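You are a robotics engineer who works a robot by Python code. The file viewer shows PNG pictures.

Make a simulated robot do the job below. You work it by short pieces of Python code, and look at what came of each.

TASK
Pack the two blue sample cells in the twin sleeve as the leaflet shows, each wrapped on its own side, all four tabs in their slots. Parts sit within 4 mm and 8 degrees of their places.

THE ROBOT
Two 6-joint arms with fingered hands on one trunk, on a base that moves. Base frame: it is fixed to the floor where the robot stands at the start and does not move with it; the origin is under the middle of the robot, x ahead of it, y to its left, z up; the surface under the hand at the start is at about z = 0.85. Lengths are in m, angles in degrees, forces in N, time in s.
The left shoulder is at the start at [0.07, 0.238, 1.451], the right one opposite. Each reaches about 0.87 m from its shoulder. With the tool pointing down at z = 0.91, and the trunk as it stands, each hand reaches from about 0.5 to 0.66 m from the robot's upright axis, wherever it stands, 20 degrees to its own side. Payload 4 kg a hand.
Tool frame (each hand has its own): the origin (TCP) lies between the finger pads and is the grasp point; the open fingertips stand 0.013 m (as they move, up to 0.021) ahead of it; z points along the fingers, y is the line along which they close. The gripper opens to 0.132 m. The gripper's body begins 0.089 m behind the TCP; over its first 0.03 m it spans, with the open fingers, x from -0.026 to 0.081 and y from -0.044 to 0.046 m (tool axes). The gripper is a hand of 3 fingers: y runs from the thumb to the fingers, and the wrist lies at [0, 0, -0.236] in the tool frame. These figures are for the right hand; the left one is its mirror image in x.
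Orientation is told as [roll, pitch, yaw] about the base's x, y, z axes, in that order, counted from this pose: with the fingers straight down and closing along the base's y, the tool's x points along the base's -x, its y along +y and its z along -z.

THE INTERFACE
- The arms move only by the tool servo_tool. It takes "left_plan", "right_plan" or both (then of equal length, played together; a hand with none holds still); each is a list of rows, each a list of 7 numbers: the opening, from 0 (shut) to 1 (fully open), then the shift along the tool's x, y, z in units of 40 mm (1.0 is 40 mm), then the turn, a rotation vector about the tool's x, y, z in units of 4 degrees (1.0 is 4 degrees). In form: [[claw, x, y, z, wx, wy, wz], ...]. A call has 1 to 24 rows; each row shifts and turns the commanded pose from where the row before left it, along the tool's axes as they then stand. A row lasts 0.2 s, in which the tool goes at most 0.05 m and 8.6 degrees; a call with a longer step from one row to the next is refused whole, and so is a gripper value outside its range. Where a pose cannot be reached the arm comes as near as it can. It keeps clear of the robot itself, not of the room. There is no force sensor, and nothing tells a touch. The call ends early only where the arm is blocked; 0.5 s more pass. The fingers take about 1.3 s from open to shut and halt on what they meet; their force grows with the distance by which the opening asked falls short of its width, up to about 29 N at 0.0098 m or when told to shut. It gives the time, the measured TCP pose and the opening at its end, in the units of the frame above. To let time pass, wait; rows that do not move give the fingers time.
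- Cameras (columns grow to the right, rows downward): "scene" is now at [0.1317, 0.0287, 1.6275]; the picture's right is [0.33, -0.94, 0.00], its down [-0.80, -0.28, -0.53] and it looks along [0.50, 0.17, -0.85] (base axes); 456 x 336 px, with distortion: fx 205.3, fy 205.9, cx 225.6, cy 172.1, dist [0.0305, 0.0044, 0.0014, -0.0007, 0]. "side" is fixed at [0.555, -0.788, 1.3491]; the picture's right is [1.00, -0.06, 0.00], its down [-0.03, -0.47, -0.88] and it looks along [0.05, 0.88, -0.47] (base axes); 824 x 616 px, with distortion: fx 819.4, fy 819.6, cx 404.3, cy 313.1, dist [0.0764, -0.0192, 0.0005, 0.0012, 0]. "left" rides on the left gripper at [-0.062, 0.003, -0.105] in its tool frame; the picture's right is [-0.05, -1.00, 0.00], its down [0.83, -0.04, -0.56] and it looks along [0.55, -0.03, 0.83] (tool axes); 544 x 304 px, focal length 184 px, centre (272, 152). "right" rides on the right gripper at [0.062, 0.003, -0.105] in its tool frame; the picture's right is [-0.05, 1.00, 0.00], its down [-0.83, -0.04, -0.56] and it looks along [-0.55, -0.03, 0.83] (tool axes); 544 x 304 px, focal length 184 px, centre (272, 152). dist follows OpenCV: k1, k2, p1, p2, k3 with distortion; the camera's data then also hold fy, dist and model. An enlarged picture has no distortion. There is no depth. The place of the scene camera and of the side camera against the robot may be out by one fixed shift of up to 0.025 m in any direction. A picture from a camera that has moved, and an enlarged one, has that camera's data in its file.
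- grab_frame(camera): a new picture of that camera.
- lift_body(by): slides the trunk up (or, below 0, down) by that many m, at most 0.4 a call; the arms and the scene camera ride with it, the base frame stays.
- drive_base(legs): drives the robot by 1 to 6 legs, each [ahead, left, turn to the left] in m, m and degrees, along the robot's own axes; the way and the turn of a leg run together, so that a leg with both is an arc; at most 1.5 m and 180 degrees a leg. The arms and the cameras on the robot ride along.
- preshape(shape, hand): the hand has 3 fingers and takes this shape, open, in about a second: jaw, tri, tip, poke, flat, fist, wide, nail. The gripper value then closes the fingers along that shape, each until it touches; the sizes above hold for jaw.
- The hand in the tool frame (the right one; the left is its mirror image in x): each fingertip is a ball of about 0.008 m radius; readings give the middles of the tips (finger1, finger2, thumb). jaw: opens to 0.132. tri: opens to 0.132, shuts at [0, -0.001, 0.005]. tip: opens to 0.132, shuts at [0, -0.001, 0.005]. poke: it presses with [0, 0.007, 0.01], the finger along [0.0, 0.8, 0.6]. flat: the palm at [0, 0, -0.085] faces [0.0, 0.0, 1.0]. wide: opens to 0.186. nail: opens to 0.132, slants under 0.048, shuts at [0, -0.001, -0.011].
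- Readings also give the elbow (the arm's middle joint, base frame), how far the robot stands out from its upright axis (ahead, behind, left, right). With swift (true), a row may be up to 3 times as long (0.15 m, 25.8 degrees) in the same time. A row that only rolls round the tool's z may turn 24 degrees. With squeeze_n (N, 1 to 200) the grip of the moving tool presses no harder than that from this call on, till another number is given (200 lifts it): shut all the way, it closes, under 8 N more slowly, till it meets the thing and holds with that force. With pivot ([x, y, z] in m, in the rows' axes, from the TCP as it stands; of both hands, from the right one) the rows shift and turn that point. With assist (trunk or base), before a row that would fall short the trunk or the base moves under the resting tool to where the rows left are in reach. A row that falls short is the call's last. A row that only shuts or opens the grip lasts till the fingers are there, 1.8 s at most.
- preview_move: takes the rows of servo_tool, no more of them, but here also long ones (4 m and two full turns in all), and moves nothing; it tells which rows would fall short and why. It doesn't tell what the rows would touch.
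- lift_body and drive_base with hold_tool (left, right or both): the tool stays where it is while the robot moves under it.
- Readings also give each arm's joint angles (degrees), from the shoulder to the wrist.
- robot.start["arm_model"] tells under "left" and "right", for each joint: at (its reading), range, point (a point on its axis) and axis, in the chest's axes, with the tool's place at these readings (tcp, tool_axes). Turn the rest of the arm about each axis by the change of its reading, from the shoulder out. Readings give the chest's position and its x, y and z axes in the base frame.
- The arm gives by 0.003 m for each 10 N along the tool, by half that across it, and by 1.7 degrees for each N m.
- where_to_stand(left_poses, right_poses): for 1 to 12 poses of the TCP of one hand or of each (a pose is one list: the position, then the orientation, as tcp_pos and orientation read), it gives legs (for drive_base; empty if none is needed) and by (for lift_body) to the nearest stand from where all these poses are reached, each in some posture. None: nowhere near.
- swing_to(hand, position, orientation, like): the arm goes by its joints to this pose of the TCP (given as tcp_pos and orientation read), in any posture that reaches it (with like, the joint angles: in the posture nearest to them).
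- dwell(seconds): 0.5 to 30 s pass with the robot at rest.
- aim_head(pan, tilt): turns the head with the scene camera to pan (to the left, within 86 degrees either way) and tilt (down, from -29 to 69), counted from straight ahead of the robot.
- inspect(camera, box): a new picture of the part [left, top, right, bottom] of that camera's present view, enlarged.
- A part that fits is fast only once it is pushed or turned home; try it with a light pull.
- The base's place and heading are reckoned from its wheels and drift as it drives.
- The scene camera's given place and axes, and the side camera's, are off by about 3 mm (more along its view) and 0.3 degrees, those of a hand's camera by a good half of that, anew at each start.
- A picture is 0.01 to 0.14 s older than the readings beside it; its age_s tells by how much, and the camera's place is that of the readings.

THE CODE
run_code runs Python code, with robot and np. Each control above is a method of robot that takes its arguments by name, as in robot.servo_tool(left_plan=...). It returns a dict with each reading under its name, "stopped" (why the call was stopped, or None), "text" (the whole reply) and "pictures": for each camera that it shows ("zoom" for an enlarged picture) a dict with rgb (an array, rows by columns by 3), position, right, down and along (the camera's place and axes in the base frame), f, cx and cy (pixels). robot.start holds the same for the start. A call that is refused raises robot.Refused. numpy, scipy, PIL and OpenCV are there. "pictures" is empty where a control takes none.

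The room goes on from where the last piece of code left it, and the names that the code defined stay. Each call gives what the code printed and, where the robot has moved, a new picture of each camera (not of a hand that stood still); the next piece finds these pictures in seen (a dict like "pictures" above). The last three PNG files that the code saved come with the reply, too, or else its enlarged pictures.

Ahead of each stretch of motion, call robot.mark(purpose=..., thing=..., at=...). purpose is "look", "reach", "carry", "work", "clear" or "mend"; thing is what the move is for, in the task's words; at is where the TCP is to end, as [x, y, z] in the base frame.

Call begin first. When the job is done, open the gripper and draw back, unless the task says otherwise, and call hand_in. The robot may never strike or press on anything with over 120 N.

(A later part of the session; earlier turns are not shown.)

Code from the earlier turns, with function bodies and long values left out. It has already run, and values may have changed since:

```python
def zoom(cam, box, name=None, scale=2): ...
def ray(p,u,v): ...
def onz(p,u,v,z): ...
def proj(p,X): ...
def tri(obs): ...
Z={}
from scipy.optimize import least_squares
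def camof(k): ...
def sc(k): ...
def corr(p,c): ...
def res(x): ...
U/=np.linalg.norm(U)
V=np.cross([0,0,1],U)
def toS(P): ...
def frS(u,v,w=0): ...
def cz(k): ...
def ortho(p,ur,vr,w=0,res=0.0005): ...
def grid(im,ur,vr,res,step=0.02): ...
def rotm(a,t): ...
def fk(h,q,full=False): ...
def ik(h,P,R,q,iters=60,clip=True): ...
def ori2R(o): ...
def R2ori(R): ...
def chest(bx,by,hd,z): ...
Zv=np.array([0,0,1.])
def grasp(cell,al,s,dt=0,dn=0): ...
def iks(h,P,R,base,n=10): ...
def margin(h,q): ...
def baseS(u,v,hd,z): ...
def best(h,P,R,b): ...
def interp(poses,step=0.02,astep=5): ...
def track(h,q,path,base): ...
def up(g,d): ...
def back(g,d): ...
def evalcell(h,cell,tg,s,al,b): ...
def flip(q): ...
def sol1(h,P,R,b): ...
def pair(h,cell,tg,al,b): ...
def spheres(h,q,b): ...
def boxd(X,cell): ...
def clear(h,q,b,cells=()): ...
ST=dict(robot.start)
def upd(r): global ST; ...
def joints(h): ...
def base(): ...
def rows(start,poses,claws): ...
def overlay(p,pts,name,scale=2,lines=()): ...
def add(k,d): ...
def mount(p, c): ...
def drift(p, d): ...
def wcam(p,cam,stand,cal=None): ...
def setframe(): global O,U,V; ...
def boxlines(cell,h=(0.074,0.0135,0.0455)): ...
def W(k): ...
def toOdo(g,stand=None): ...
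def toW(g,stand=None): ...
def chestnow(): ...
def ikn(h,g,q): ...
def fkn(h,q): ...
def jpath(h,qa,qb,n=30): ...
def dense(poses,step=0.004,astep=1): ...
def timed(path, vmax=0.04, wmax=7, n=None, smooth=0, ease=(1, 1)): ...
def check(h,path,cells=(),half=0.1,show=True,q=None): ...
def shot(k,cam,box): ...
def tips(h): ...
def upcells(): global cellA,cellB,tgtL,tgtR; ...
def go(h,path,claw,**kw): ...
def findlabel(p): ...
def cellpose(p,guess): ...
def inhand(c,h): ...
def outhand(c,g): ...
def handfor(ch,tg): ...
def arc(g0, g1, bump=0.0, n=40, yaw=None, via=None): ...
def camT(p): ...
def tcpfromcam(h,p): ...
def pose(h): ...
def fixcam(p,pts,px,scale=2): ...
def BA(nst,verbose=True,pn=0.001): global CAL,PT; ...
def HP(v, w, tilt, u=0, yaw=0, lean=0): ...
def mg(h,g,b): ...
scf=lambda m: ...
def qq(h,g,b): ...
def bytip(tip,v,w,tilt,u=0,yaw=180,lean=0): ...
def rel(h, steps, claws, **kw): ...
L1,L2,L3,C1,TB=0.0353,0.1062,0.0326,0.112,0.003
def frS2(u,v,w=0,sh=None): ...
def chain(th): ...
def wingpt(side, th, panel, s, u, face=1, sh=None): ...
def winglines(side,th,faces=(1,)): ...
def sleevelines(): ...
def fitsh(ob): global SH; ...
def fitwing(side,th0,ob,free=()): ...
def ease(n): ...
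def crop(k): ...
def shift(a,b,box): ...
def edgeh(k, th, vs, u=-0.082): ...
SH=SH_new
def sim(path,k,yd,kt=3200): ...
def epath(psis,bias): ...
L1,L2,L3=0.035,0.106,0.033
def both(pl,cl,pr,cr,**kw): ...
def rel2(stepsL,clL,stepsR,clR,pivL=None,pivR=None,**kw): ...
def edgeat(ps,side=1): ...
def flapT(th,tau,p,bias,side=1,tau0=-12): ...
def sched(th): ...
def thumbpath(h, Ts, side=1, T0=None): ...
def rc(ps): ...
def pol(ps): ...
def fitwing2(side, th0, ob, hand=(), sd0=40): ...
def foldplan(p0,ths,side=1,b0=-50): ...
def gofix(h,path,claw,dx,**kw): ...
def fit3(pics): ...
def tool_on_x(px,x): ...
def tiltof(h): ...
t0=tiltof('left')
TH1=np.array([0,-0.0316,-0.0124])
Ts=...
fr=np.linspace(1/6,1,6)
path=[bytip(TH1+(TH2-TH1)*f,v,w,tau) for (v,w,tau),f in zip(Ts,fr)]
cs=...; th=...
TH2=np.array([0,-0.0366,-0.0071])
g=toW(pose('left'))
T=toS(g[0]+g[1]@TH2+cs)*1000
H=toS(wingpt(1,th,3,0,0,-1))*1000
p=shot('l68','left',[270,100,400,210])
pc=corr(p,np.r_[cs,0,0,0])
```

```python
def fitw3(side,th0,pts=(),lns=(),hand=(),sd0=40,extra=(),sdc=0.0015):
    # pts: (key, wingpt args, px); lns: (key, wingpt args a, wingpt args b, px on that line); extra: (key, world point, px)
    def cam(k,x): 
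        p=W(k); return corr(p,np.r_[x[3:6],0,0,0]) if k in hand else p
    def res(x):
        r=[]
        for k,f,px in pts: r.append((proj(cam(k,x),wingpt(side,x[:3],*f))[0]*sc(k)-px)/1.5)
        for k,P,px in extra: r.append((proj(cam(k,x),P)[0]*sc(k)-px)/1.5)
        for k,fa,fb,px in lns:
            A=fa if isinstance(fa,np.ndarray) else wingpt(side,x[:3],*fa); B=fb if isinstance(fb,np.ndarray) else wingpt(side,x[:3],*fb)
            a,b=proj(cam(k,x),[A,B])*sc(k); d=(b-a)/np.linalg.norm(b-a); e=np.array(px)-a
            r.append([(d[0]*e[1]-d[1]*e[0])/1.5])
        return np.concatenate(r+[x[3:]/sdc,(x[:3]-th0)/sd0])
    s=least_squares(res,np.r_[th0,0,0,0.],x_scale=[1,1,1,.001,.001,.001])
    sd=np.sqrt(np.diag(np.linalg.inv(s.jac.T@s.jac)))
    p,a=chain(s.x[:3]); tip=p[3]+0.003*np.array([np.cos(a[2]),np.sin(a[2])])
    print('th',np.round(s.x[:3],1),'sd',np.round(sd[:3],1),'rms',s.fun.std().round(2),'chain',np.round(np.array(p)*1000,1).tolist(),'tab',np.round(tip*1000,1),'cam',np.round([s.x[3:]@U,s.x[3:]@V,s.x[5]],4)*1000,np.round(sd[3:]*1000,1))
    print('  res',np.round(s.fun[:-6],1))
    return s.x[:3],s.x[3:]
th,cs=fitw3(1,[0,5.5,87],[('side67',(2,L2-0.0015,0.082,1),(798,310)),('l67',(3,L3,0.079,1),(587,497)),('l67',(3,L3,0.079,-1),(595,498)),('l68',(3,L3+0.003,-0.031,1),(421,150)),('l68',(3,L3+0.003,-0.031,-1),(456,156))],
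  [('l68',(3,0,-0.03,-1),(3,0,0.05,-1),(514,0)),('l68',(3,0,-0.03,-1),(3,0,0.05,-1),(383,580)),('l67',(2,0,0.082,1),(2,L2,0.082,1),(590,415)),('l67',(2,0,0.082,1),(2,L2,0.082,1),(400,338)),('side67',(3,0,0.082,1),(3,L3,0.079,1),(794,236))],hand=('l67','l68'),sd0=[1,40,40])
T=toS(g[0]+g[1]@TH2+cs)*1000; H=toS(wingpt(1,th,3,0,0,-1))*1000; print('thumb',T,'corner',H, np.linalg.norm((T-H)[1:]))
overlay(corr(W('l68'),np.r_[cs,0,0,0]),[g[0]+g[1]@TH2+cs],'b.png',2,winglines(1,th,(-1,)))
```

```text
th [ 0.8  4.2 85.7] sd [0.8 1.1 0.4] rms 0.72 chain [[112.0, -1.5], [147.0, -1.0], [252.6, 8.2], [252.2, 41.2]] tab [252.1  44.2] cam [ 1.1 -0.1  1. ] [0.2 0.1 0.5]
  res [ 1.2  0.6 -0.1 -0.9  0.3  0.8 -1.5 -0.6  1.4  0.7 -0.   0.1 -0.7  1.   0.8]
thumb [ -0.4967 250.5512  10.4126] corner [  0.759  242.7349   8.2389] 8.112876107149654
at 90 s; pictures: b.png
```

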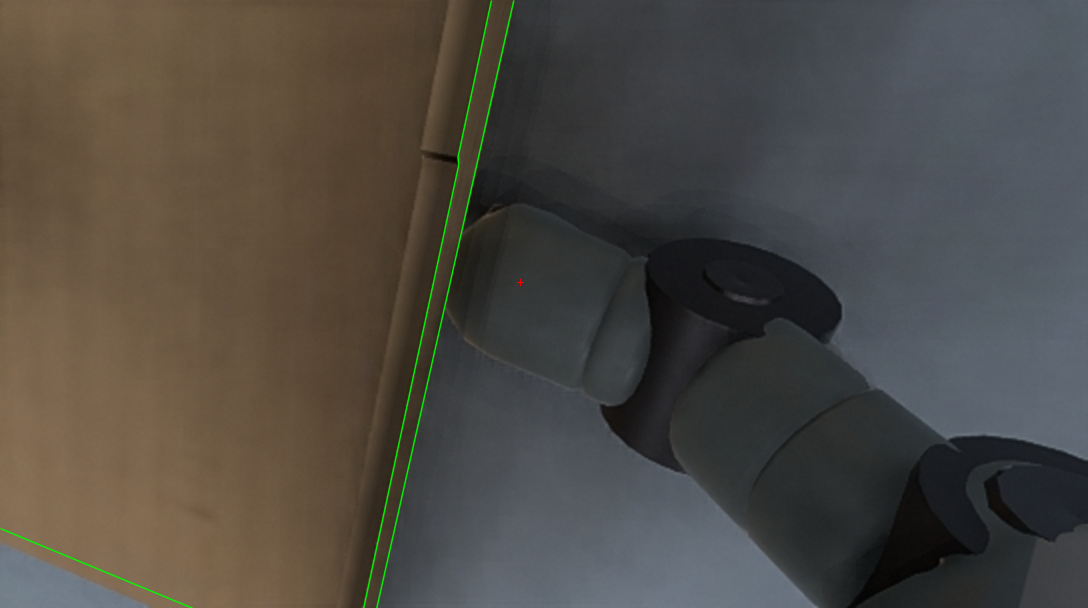

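```python
RB=0.0083
def ballpos(th,roll,side=1):
    # thumb centre (own-sense v, w) on the wing's outer contour; roll = length rolled from crease 3's flap-side edge (<0: still on the flap)
    p,a=chain(th); H=p[2]+[side*SH[1],0]; R=RB+0.0015
    tv=lambda x:np.array([np.cos(x),np.sin(x)]); nv=lambda x:np.array([np.sin(x),-np.cos(x)])
    arcl=R*(a[2]-a[1])
    if roll<=0: return H-roll*tv(a[2])+R*nv(a[2])
    if roll<=arcl: return H+R*nv(a[2]-roll/R)
    return H-(roll-arcl)*tv(a[1])+R*nv(a[1])
from scipy.interpolate import PchipInterpolator as PC
def sweep(keys,roll0,th3,n=200,side=1):
    K=np.array(keys,float); ph=K[:,0]+K[:,1]; f=PC(ph,K); out=[]
    for x in np.linspace(ph[0],ph[-1],n):
        t1,t2,tau,bias=f(x); roll=roll0+RB*np.radians((x-ph[0])-(tau-K[0,2]))
        T=ballpos([t1,t2,th3],roll,side); c=np.array([C1+side*SH[1],-0.0015]); T=T-(T-c)/np.linalg.norm(T-c)*bias/1000
        out.append((x,T[0],T[1],tau,roll,t1,t2))
    return np.array(out)
keys=[(0.8,4.2,-20,0),(0.8,12,-21,0.9),(3,22,-22.5,1.2),(9,33,-24,1.2),(19,43,-25,1.1),(31,53,-26,1.0),(42,63,-27,0.8),(52,76,-27.5,0.6),(60,90,-28,0.4)]
SW=sweep(keys,-0.0022,86)
phs=[7,10,14,19,25,32,40,49,59,70,81,92,103,114,124,133,141,147,150]
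Tk=np.array([[np.interp(x,SW[:,0],SW[:,i]) for i in range(7)] for x in phs])
print(np.round(SW[0]*[1,1000,1000,1,1000,1,1],1)); print(np.round(Tk*[1,1000,1000,1,1000,1,1],1))
g0=pose('left'); gw=toW(g0); Tm=toS(gw[0]+gw[1]@TH2); off=Tm[1:]-SW[0,1:3]; print('off',off*1000,Tm*1000)
pathL=[bytip(TH2,v+off[0],w+off[1],tau,u=Tm[0]*0-cs@U) for _,v,w,tau,*_r in Tk]
end=[bytip(TH2,*ballpos([87,93,86],Tk[-1,4]+0.0044),-28)]
check('left',pathL[::3]+end,half=0.045)
print(robot.preview_move(left_plan=rows(g0,pathL+end,0.42))['text'][:600])
```

```text
[  5.  251.   10.6 -20.   -2.2   0.8   4.2]
[[  7.  250.2  14.5 -20.3  -1.9   0.8   6.3]
 [ 10.  248.9  20.  -20.6  -1.4   0.8   9.4]
 [ 14.  247.1  26.7 -21.2  -0.7   0.8  13.1]
 [ 19.  244.3  36.  -21.8   0.1   1.6  17.4]
 [ 25.  240.   47.2 -22.5   1.1   3.   22. ]
 [ 32.  233.8  59.8 -23.2   2.2   5.1  26.9]
 [ 40.  224.9  73.7 -23.9   3.4   8.2  31.8]
 [ 49.  212.9  87.9 -24.4   4.8  12.2  36.7]
 [ 59.  197.2 102.  -24.9   6.3  17.4  41.6]
 [ 70.  177.7 114.3 -25.4   8.   23.3  46.7]
 [ 81.  156.5 122.9 -25.9   9.7  29.4  51.6]
 [ 92.  134.3 127.4 -26.4  11.3  35.3  56.7]
 [103.  112.1 127.8 -26.9  13.   41.   62. ]
 [114.   90.8 123.9 -27.2  14.6  46.1  67.9]
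 [124.   72.7 117.  -27.4  16.1  50.4  73.6]
 [133.   58.2 108.5 -27.6  17.4  53.9  79. ]
 [141.   46.8  99.3 -27.8  18.6  56.9  84.1]
 [147.   39.4  91.5 -27.9  19.5  59.   88. ]
 [150.   36.   87.3 -28.   20.   60.   90. ]]
off [-0.3763 -1.1572] [ -1.6402 250.6203   9.4407]
[ -1 213  19] [ 17   7  67  27 -86 -94] 29  {'table': 0.09, 'leaf': 0.189, 'fing': -0.006}
[ -1 207  42] [ 16   7  72  29 -89 -93] 26  {'table': 0.111, 'leaf': 0.2, 'fing': 0.015}
[ -1 188  81] [ 16   6  79  30 -95 -89] 20  {'table': 0.149, 'leaf': 0.218, 'fing': 0.053}
[ -1 141 122] [  16    1   86   26 -101  -85] 14  {'table': 0.189, 'leaf': 0.238, 'fing': 0.093}
[ -1  76 137] [  16   -9   87   19 -102  -83] 13  {'table': 0.202, 'leaf': 0.245, 'fing': 0.106}
[ -1  22 118] [ 16 -16  82  13 -96 -84] 7  {'table': 0.182, 'leaf': 0.239, 'fing': 0.087}
[-1  0 97] [ 17 -18  76  11 -91 -85] 5  {'table': 0.161, 'leaf': 0.234, 'fing': 0.066}
[  0 -30  54] [ 19 -19  65  10 -81 -85] 4  {'table': 0.118, 'leaf': 0.223, 'fing': 0.023}
left hand would fall short: row 14, 15, 16, 17, 18, 19, 20 (row 14: the arm would meet the robot's body; short by 0.021 m and 0.0 degrees; no clear posture reaches the last pose from here; it does with the base 0.0 m ahead and -0.1 to the left; with assist the robot looks for a place from which the rows are in reach)
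left fingertips at the last pose, as now bent (base frame): [[0.654, -0.042, 0.931], [0.677, -0.034, 0.931], [0.642, 0.023, 0.897]]
at 90 s; pictures: scene, side
```

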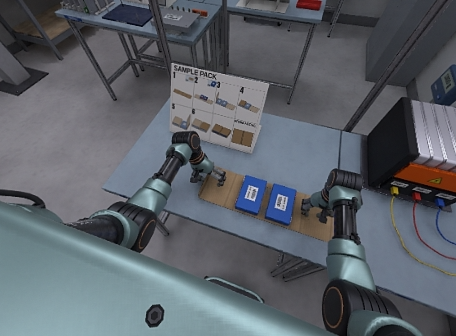

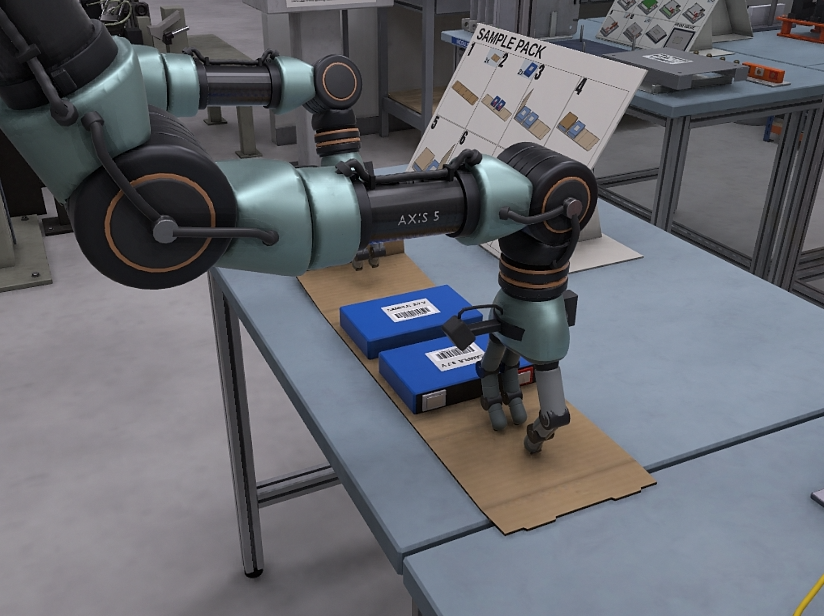

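```python
import re
def shifted(path,du=0,dv=0,dz=0,rot=0):
    # the same poses as seen from a base moved by du,dv (S axes), turned by rot, trunk moved by dz
    b=np.array(ST['base_pos'][:2]+[0]) if 'base_pos' in ST else None
    out=[]
    for P,R in path:
        P1=P-du*U-dv*V-dz*Zv
        if rot:
            Rz=rotm(Zv,np.radians(-rot)); P1=BP+Rz@(P1-BP); R=Rz@R
        out.append((P1,R))
    return out
print([k for k in ST if 'base' in k or 'chest' in k], base())
def pv(h,path):
    t=robot.preview_move(**{h+'_plan':rows(pose(h),path,0.42)})['text'].split('\n')[0]
    m=re.search(r'fall short: row ([\d, ]+) \(row \d+: ([^;]*); short by ([\d.]+)',t)
    return 'ok' if not m else (m.group(1),m.group(2)[:45],m.group(3))
sub=[pathL[i] for i in (0,4,8,10,12,14,16,18)]+end
for du,dv,dz in [(-0.05,0,0),(-0.1,0,0),(-0.14,0,0),(-0.1,0,-0.05),(-0.1,0,-0.1),(-0.15,0,-0.1),(-0.2,0,-0.15),(0,-0.06,0),(0,-0.1,0),(-0.05,-0.06,0)]:
    print(du,dv,dz,pv('left',shifted(sub,du,dv,dz)))
```

```text
['chest position', 'chest axes'] (0.172, -0.1608, 20.7, 1.4513)
-0.05 0 0 ('7, 8, 9', "the arm would meet the robot's body", '0.03')
-0.1 0 0 ('1, 9', 'the arm is stretched', '0.003')
-0.14 0 0 ('1, 2, 3, 7, 8, 9', 'the arm is stretched', '0.044')
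-0.1 0 -0.05 ok
-0.1 0 -0.1 ('9', "the arm would meet the robot's body", '0.02')
-0.15 0 -0.1 ('9', 'the arm is stretched', '0.014')
-0.2 0 -0.15 ('1, 2, 3, 6, 7, 8, 9', 'the arm is stretched', '0.043')
0 -0.06 0 ('8, 9', "the arm would meet the robot's body", '0.008')
0 -0.1 0 ok
-0.05 -0.06 0 ok
at 90 s; pictures: scene, side
```

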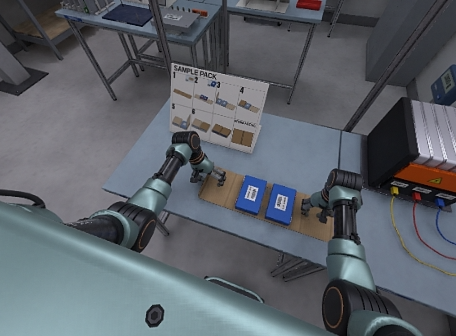

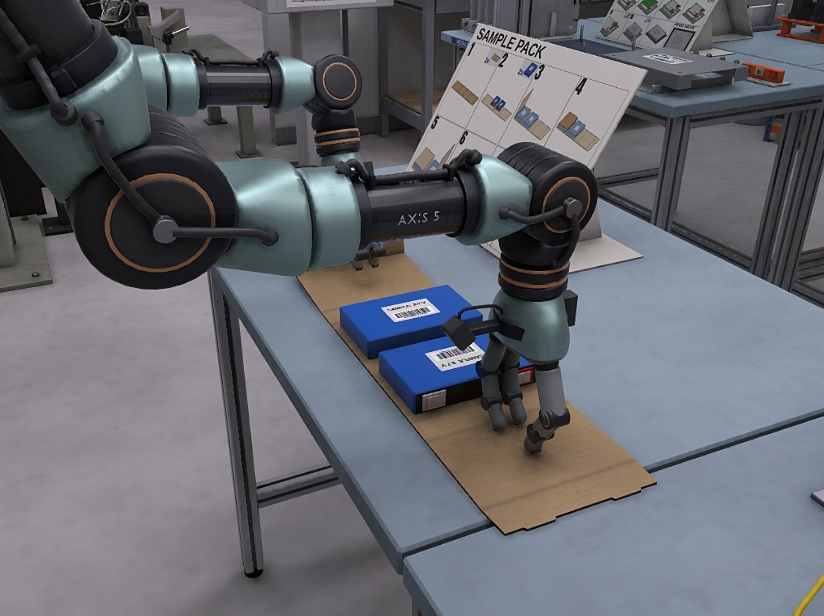

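```python
def bytip2(tip,v,w,tilt,u=0,yaw=180,lean=0):
    P,R=HP(v,w,tilt,u,yaw,lean); return toOdo((P-R@np.array(tip),R))
def mk(tauE,leanE,dz=0):
    ph=np.array(list(Tk[:,0])+[165,180]); vs=list(Tk[:,1]); ws=list(Tk[:,2])
    for a,b,x in((72,93,0.0022),(87,93,0.0044)):
        T=ballpos([a,b,86],Tk[-1,4]+x); vs.append(T[0]); ws.append(T[1])
    ta=np.interp(ph,[5,125,180],[-20,tauE,tauE]); le=np.interp(ph,[5,50,135,180],[0,0,leanE,leanE])
    return [bytip2(TH2,v,w,t,0,180,l) for v,w,t,l in zip(vs,ws,ta,le)]
idx=(0,4,8,10,12,13,14,15,16,18,19,20)
for tauE,leanE in[(-28,-10),(-28,-20),(-28,-25),(-33,-10),(-33,-15),(-33,-20),(-38,-10),(-38,-15),(-38,-20),(-42,-10),(-45,0)]:
    P_=mk(tauE,leanE); q=joints('left'); qs=[]
    for g in P_: q,e=ikn('left',g,q); qs.append(q)
    qs=np.array(qs)
    print(tauE,leanE,pv('left',[P_[i] for i in idx]),'J5min',qs[:,4].min().round(),'end',np.round(qs[-1]),'mid',np.round(qs[14]))
```

```text
-28 -10 ('6, 7, 8, 9, 10, 11, 12', "the arm would meet the robot's body", '0.004') J5min -106.0 end [ 29. -17.  50.  14. -86. -85.] mid [  23.  -12.   74.   18. -104.  -83.]
-28 -20 ok J5min -109.0 end [ 51. -15.   9.  22. -77. -90.] mid [  31.  -11.   61.   20. -107.  -84.]
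-28 -25 ('11, 12', 'the arm is stretched', '0.003') J5min -110.0 end [ 52. -14.   8.  22. -82. -89.] mid [  35.  -11.   54.   21. -108.  -85.]
-33 -10 ('9, 10, 11, 12', "the arm would meet the robot's body", '0.017') J5min -105.0 end [ 28. -15.  50.  21. -86. -88.] mid [  23.  -10.   74.   25. -103.  -84.]
-33 -15 ('11, 12', "the arm would meet the robot's body", '0.015') J5min -107.0 end [ 35. -14.  39.  23. -86. -89.] mid [  27.   -9.   68.   26. -105.  -84.]
-33 -20 ok J5min -108.0 end [ 49. -13.  12.  27. -79. -94.] mid [  30.   -9.   61.   27. -107.  -85.]
-38 -10 ('11, 12', "the arm would meet the robot's body", '0.021') J5min -104.0 end [ 28. -13.  49.  27. -85. -91.] mid [  23.   -7.   73.   32. -102.  -85.]
-38 -15 ok J5min -106.0 end [ 35. -12.  38.  29. -86. -92.] mid [  26.   -7.   67.   32. -104.  -85.]
-38 -20 ok J5min -108.0 end [ 47. -12.  15.  31. -81. -97.] mid [  30.   -7.   60.   33. -106.  -87.]
-42 -10 ok J5min -103.0 end [ 28. -11.  48.  33. -85. -93.] mid [  23.   -5.   72.   37. -101.  -86.]
-45 0 ('11, 12', "the arm would meet the robot's body", '0.022') J5min -99.0 end [ 18. -11.  62.  35. -80. -93.] mid [ 16.  -4.  81.  41. -94. -85.]
at 90 s; pictures: scene, side
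```

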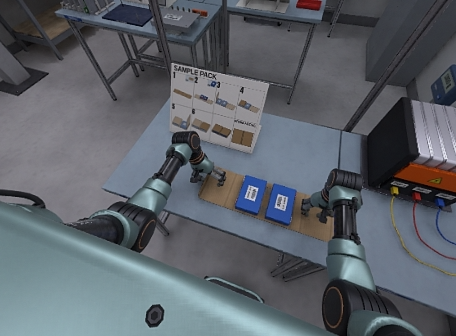

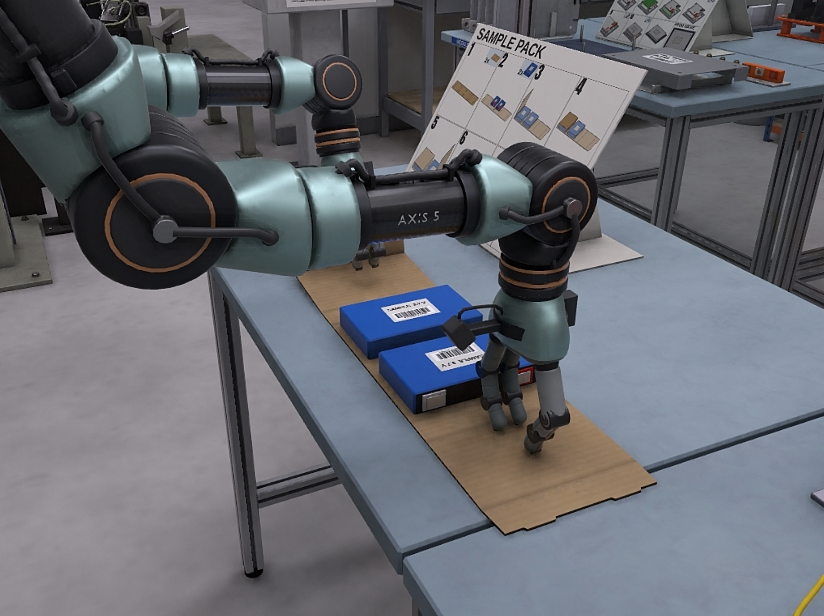

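```python
p=W('l67'); p=Z['l67']; g=pose('left')
for nm,px,x in [('ring3',(776,258),-.010),('ring2',(912,352),-.012)]: print(nm,tool_on_x(px,x))
for tauE,leanE in[(-31,-19),(-33,-17),(-33,-18),(-33,-19),(-35,-16),(-35,-17),(-35,-18)]:
    P_=mk(tauE,leanE); e=P_[-1]
    out=[pv('left',[P_[i] for i in idx])]
    for dv,dw in[(-0.008,0.005),(0.008,-0.008),(-0.005,-0.008)]:
        out.append(pv('left',[P_[i] for i in (4,10,13,16,19)]+[(e[0]+dv*V+dw*Zv,e[1])]))
    q=joints('left')
    for g in P_: q,_e=ikn('left',g,q)
    print(tauE,leanE,out,np.round(q))
```

```text
ring3 [-10.  -52.2 -23.4]
ring2 [-12.  -60.8 -54.6]
-31 -19 ['ok', 'ok', 'ok', ('6', 'the arm is stretched', '0.003')] [ 43. -14.  23.  23. -83. -90.]
-33 -17 ['ok', 'ok', 'ok', 'ok'] [ 38. -14.  32.  24. -85. -90.]
-33 -18 ['ok', 'ok', 'ok', 'ok'] [ 41. -14.  28.  24. -85. -91.]
-33 -19 ['ok', 'ok', 'ok', ('6', 'the arm is stretched', '0.003')] [ 43. -14.  23.  25. -83. -91.]
-35 -16 ['ok', 'ok', 'ok', 'ok'] [ 36. -13.  36.  25. -86. -91.]
-35 -17 ['ok', 'ok', 'ok', 'ok'] [ 38. -13.  32.  26. -85. -91.]
-35 -18 ['ok', 'ok', 'ok', 'ok'] [ 40. -13.  28.  26. -85. -92.]
at 90 s; pictures: scene, side
```

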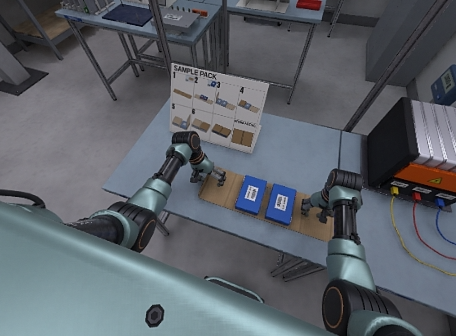

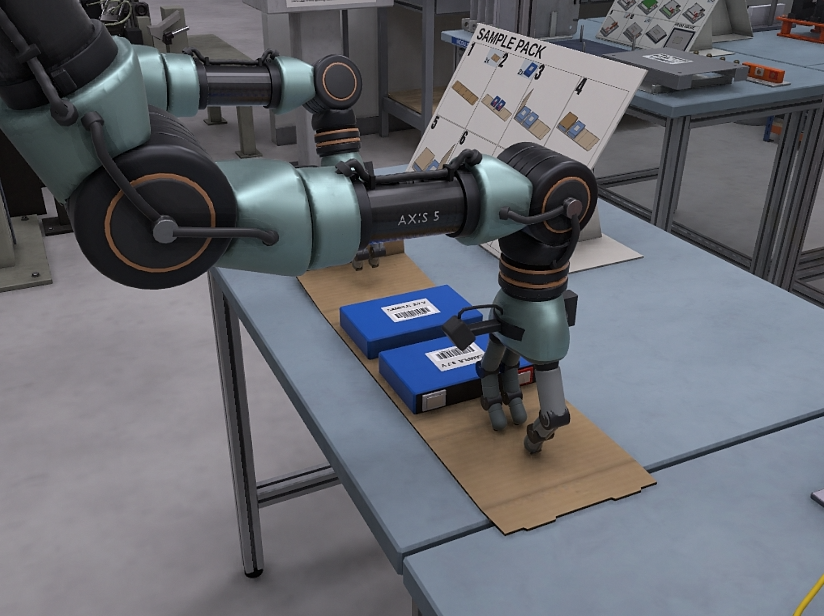

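```python
keys=[(0.8,4.2,-20,0),(0.8,12,-21,0.9),(3,22,-22.5,1.2),(9,33,-24.5,1.2),(19,43,-27,1.1),(31,53,-29.5,1.0),(42,63,-31.5,0.8),(52,76,-33,0.6),(60,90,-33,0.4)]
SW=sweep(keys,-0.0022,86)
def swposes(phs,off,uo):
    Tk=np.array([[np.interp(x,SW[:,0],SW[:,i]) for i in range(7)] for x in phs])
    return [bytip2(TH2,v+off[0],w+off[1],tau,uo,180,np.interp(x,[45,130],[0,-17])) for x,v,w,tau,*_r in Tk],Tk
g0=pose('left'); gw=toW(g0); Tm=toS(gw[0]+gw[1]@TH2); off=Tm[1:]-SW[0,1:3]; uo=Tm[0]
pa,Tk=swposes([7,10,14,19,25,31,36,39],off,uo)
robot.mark(purpose='work',thing='left wing of the twin sleeve',at=[float(x) for x in pa[-1][0]])
r=go('left',pa,0.42); print(ST['left_fingertips'], np.round(Tk[-1]*[1,1000,1000,1,1000,1,1],1))
p=shot('side69','side',[270,200,450,335]); overlay(p,[],'a.png',1.3,winglines(1,[Tk[-1,5],Tk[-1,6],86],(1,)))
p=shot('l69','left',[60,0,460,304]); overlay(p,[],'b.png',2,winglines(1,[Tk[-1,5],Tk[-1,6],86],(-1,)))
```

```text
left t 91.8 S [ -1.2 189.5  79.6] err [0.4 0.1 0.3] [ 0.2 -0.1  0.3] w 0.0555 q [ 15.   6.  80.  30. -95. -88.]
  tips [[-13.0, 158.9, 99.8], [11.5, 159.1, 100.0], [-1.8, 226.8, 70.5]]
[[-0.0119, 0.0361, -0.006], [0.0126, 0.0362, -0.0062], [-0.0004, -0.0378, -0.0068]] [ 39.  226.1  72.  -24.1   3.3   7.8  31.3]
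at 92 s; pictures: scene, left, side, a.png, b.png
```

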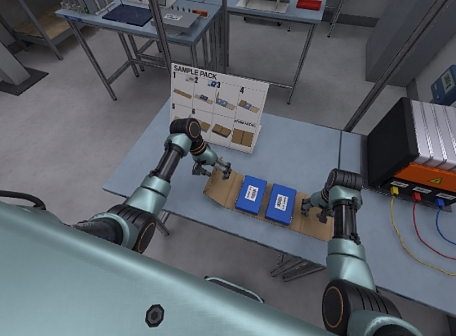

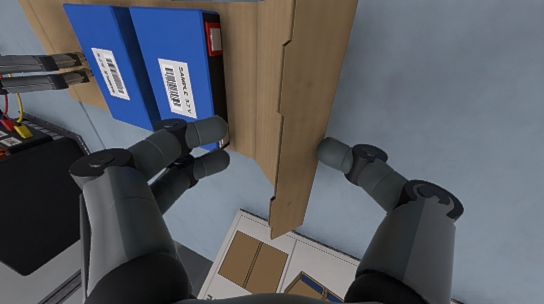

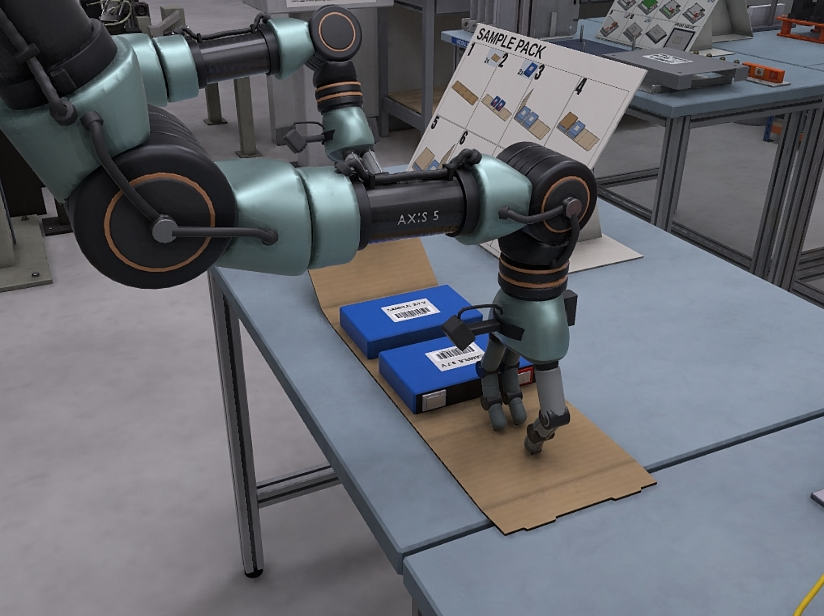

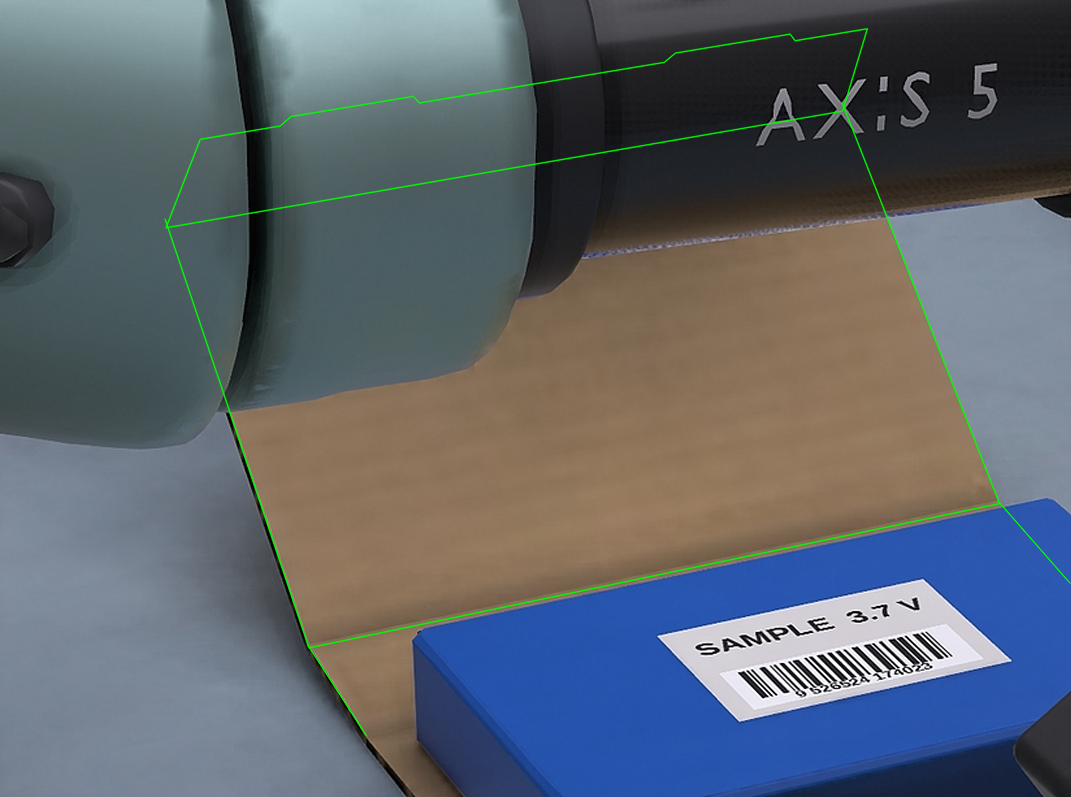

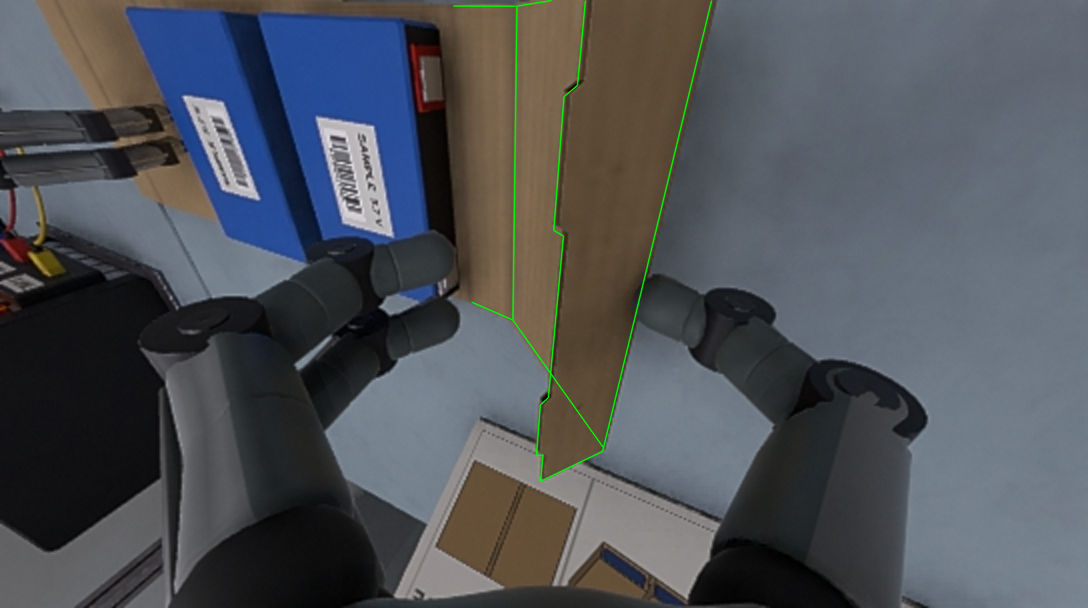

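```python
pa,Tk=swposes([43,50,59,69,80,91,102,112,122,131,139,145,149,150],off,uo)
print(pv('left',pa))
robot.mark(purpose='work',thing='left wing of the twin sleeve',at=[float(x) for x in pa[-1][0]])
r=go('left',pa,0.42); print(ST['left_fingertips'], np.round(Tk[-1]*[1,1000,1000,1,1000,1,1],1))
thp=[Tk[-1,5],Tk[-1,6],86]
p=shot('side70','side',[300,220,520,385]); overlay(p,[],'a.png',1.3,winglines(1,thp,(-1,)))
p=shot('l70','left',[60,0,460,304]); overlay(p,[],'b.png',2,winglines(1,thp,(-1,)))
p=shot('sc70','scene',[218,160,298,228]); overlay(p,[],'c.png',2,winglines(1,thp,(-1,)))
```

```text
ok
left t 95.0 S [ -3.6   0.4 100.8] err [ 0.1 -1.5  0.7] [-0.2  0.  -0.1] w 0.0552 q [  31.  -13.   54.   24. -100.  -86.]
  tips [[-13.3, -24.7, 128.3], [10.2, -28.7, 122.5], [-1.2, 33.8, 86.3]]
[[-0.0119, 0.0361, -0.006], [0.0126, 0.0362, -0.0062], [0.0005, -0.0359, -0.0066]] [150.   36.7  87.  -33.   20.7  60.   90. ]
at 95 s; pictures: scene, left, side, a.png, b.png, c.png
```

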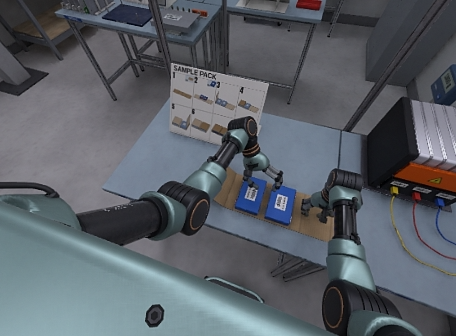

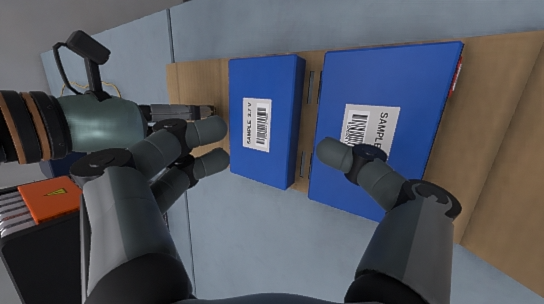

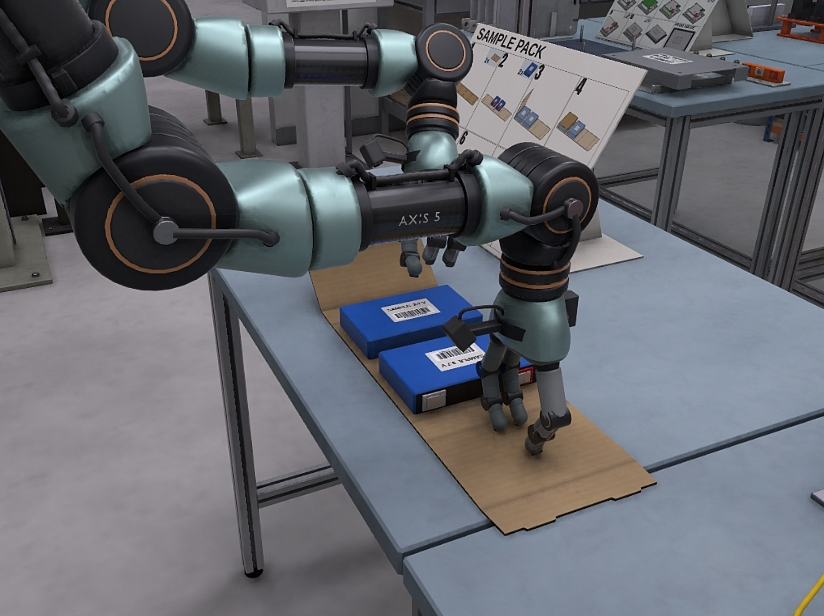

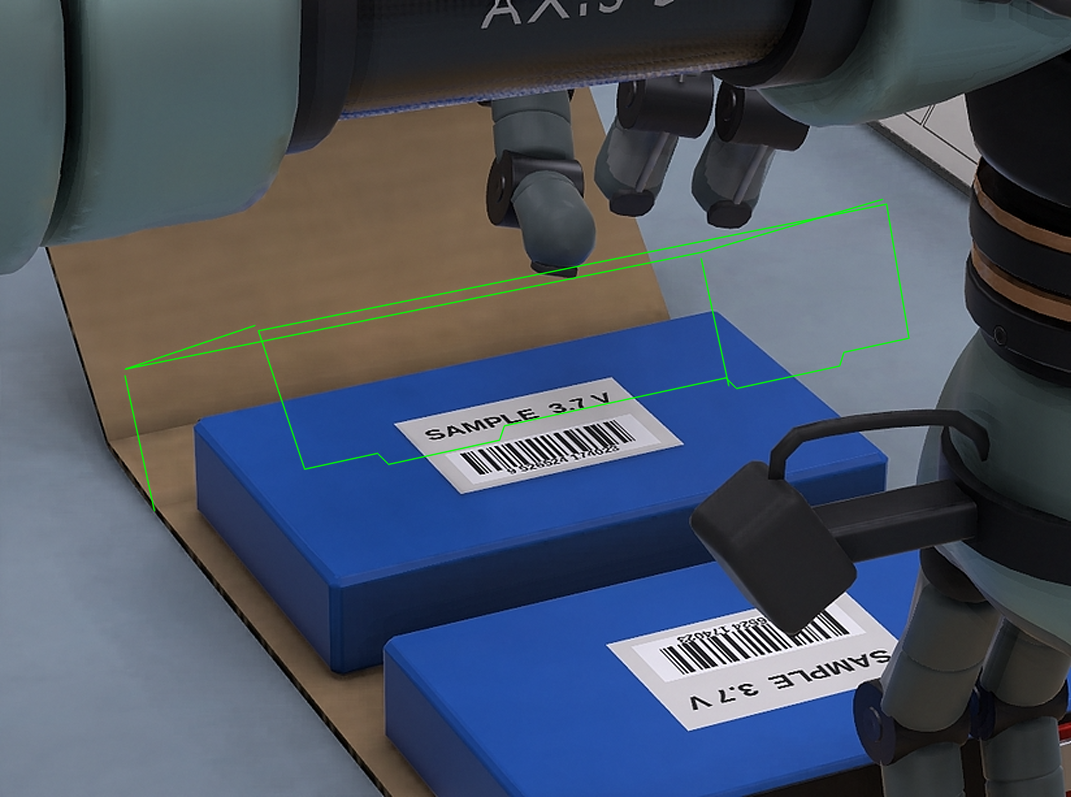

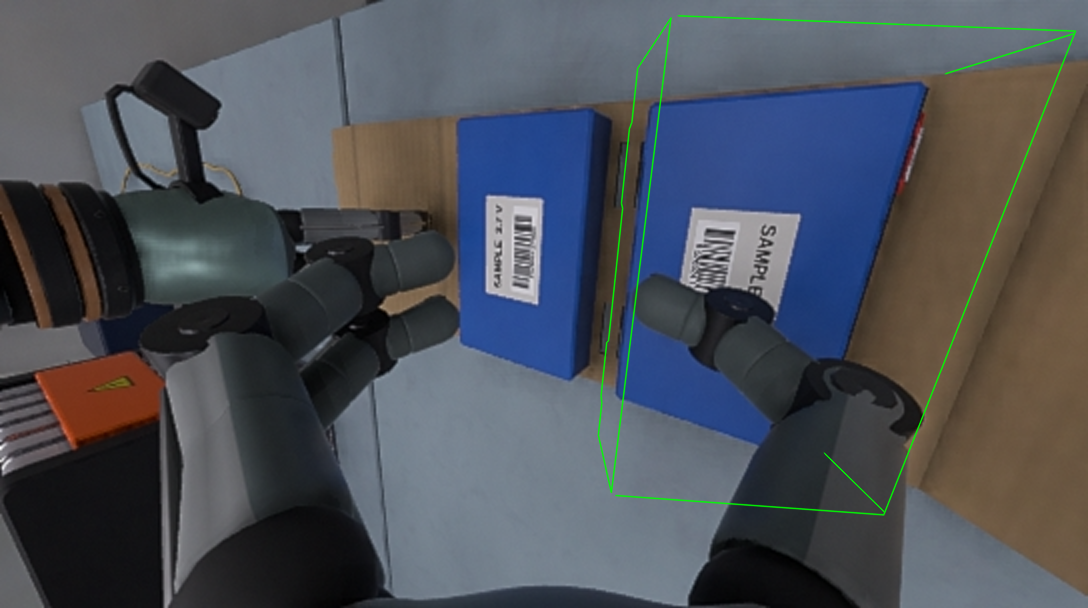

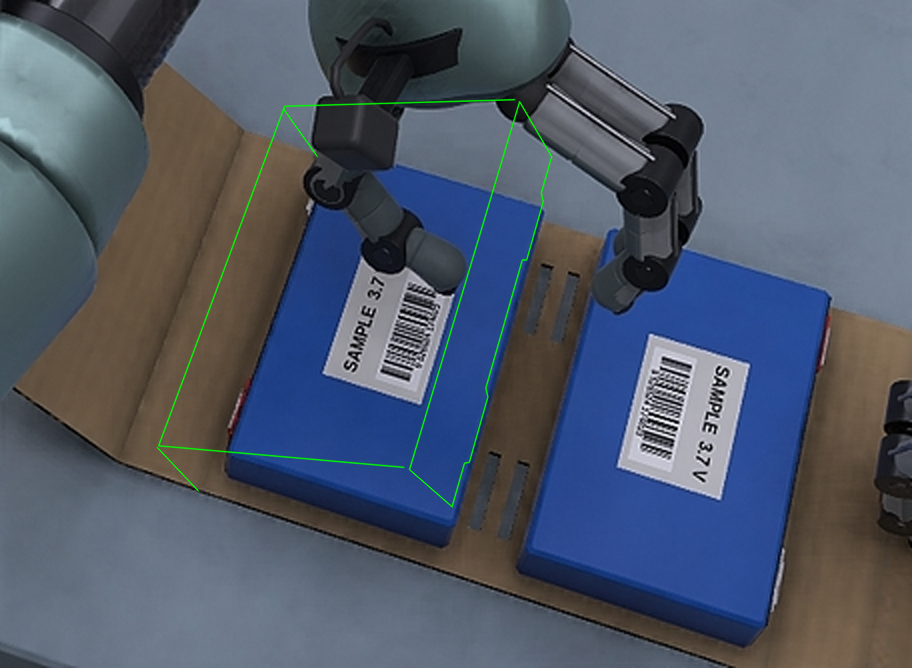

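```python
p=shot('side71','side',[270,200,450,335]); overlay(p,[],'a.png',1.3,winglines(1,[10,38,86],(1,)))
p=shot('sc71','scene',[190,150,270,220]); overlay(p,[],'b.png',2,winglines(1,[10,38,86],(1,)))
p=shot('l71','left',[0,0,544,304]); overlay(p,[],'c.png',2,winglines(1,[10,38,86],(1,)))
```

```text
at 95 s; pictures: a.png, b.png, c.png
```

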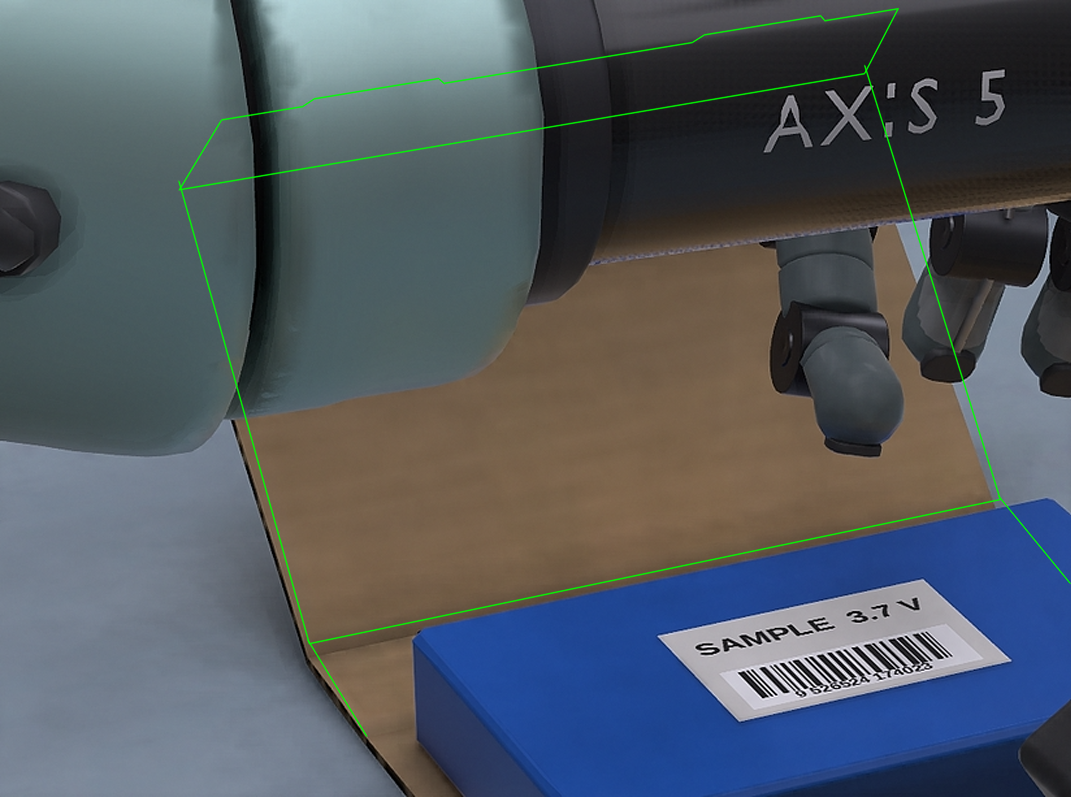

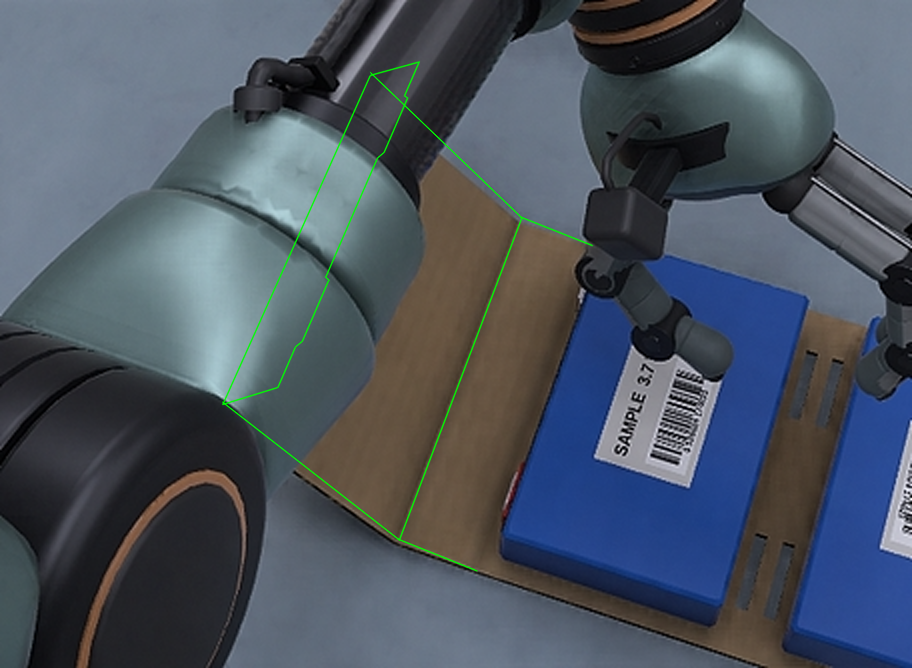

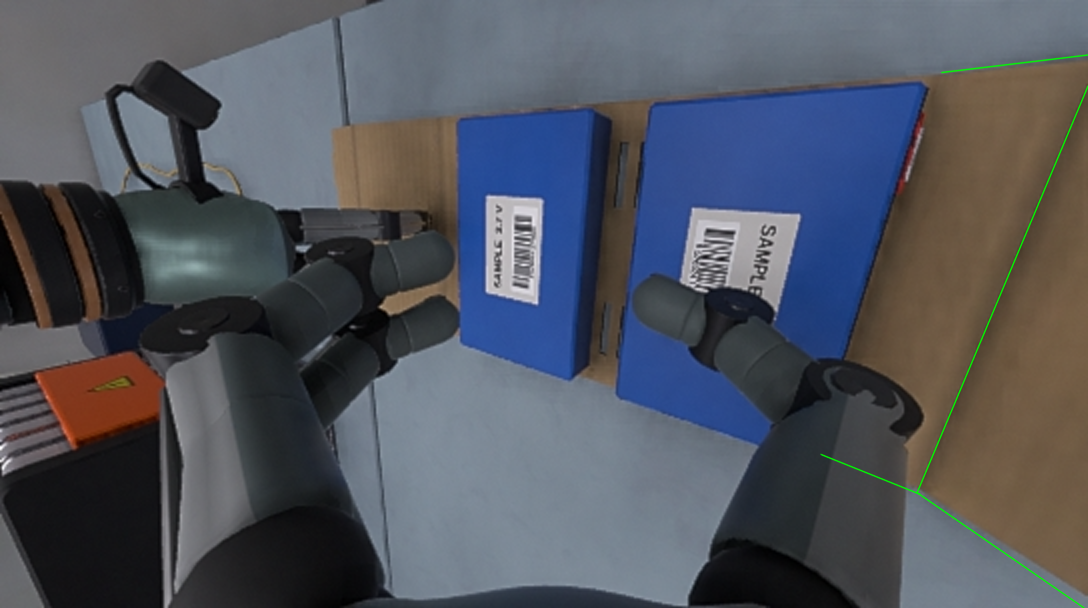

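```python
th,_=fitw3(1,[4,41,86],[('side71',(2,0.0,-0.082,1),(310,657))],
  [('side71',(2,0,-0.082,1),(2,L2,-0.082,1),(236,421)),('side71',(2,0,0.082,1),(2,L2,0.082,1),(897,226)),('side71',(2,0,0.082,1),(2,L2,0.082,1),(990,490)),('sc71',(2,0,0.082,1),(2,L2,0.082,1),(443,157)),('sc71',(2,0,-0.082,1),(2,L2,-0.082,1),(297,471))],sd0=[40,40,2])
overlay(W('side71'),[],'a.png',1.3,winglines(1,th,(1,)))
print(np.round(Tk*[1,1000,1000,1,1000,1,1],1))
p=shot('side72','side',[385,235,465,295]); overlay(p,[],'b.png',1.3)
```

```text
th [ 4.1 38.9 86. ] sd [0.6 0.9 2. ] rms 0.24 chain [[112.0, -1.5], [146.9, 1.0], [224.5, 73.2], [203.8, 98.9]] tab [201.9 101.2] cam [0. 0. 0.] [1.5 1.5 1.5]
  res [-0.5  0.2  0.2  0.1 -0.6 -0.4  0.2]
[[ 43.  221.2  78.5 -24.6   4.    9.4  33.6]
 [ 50.  211.5  89.3 -25.5   5.1  12.7  37.2]
 [ 59.  197.3 101.8 -26.6   6.6  17.4  41.6]
 [ 69.  179.7 113.  -27.8   8.2  22.8  46.2]
 [ 80.  158.6 121.8 -29.1  10.   28.8  51.2]
 [ 91.  136.6 126.6 -30.2  11.7  34.8  56.2]
 [102.  114.3 127.3 -31.3  13.5  40.5  61.5]
 [112.   94.9 124.3 -32.1  15.1  45.2  66.7]
 [122.   76.6 118.  -32.8  16.6  49.6  72.4]
 [131.   61.8 110.  -33.   17.9  53.2  77.8]
 [139.   50.1 101.2 -33.   19.1  56.2  82.8]
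 [145.   42.4  93.7 -33.   20.   58.3  86.7]
 [149.   37.7  88.4 -33.   20.5  59.7  89.3]
 [150.   36.7  87.  -33.   20.7  60.   90. ]]
at 95 s; pictures: a.png, b.png
```

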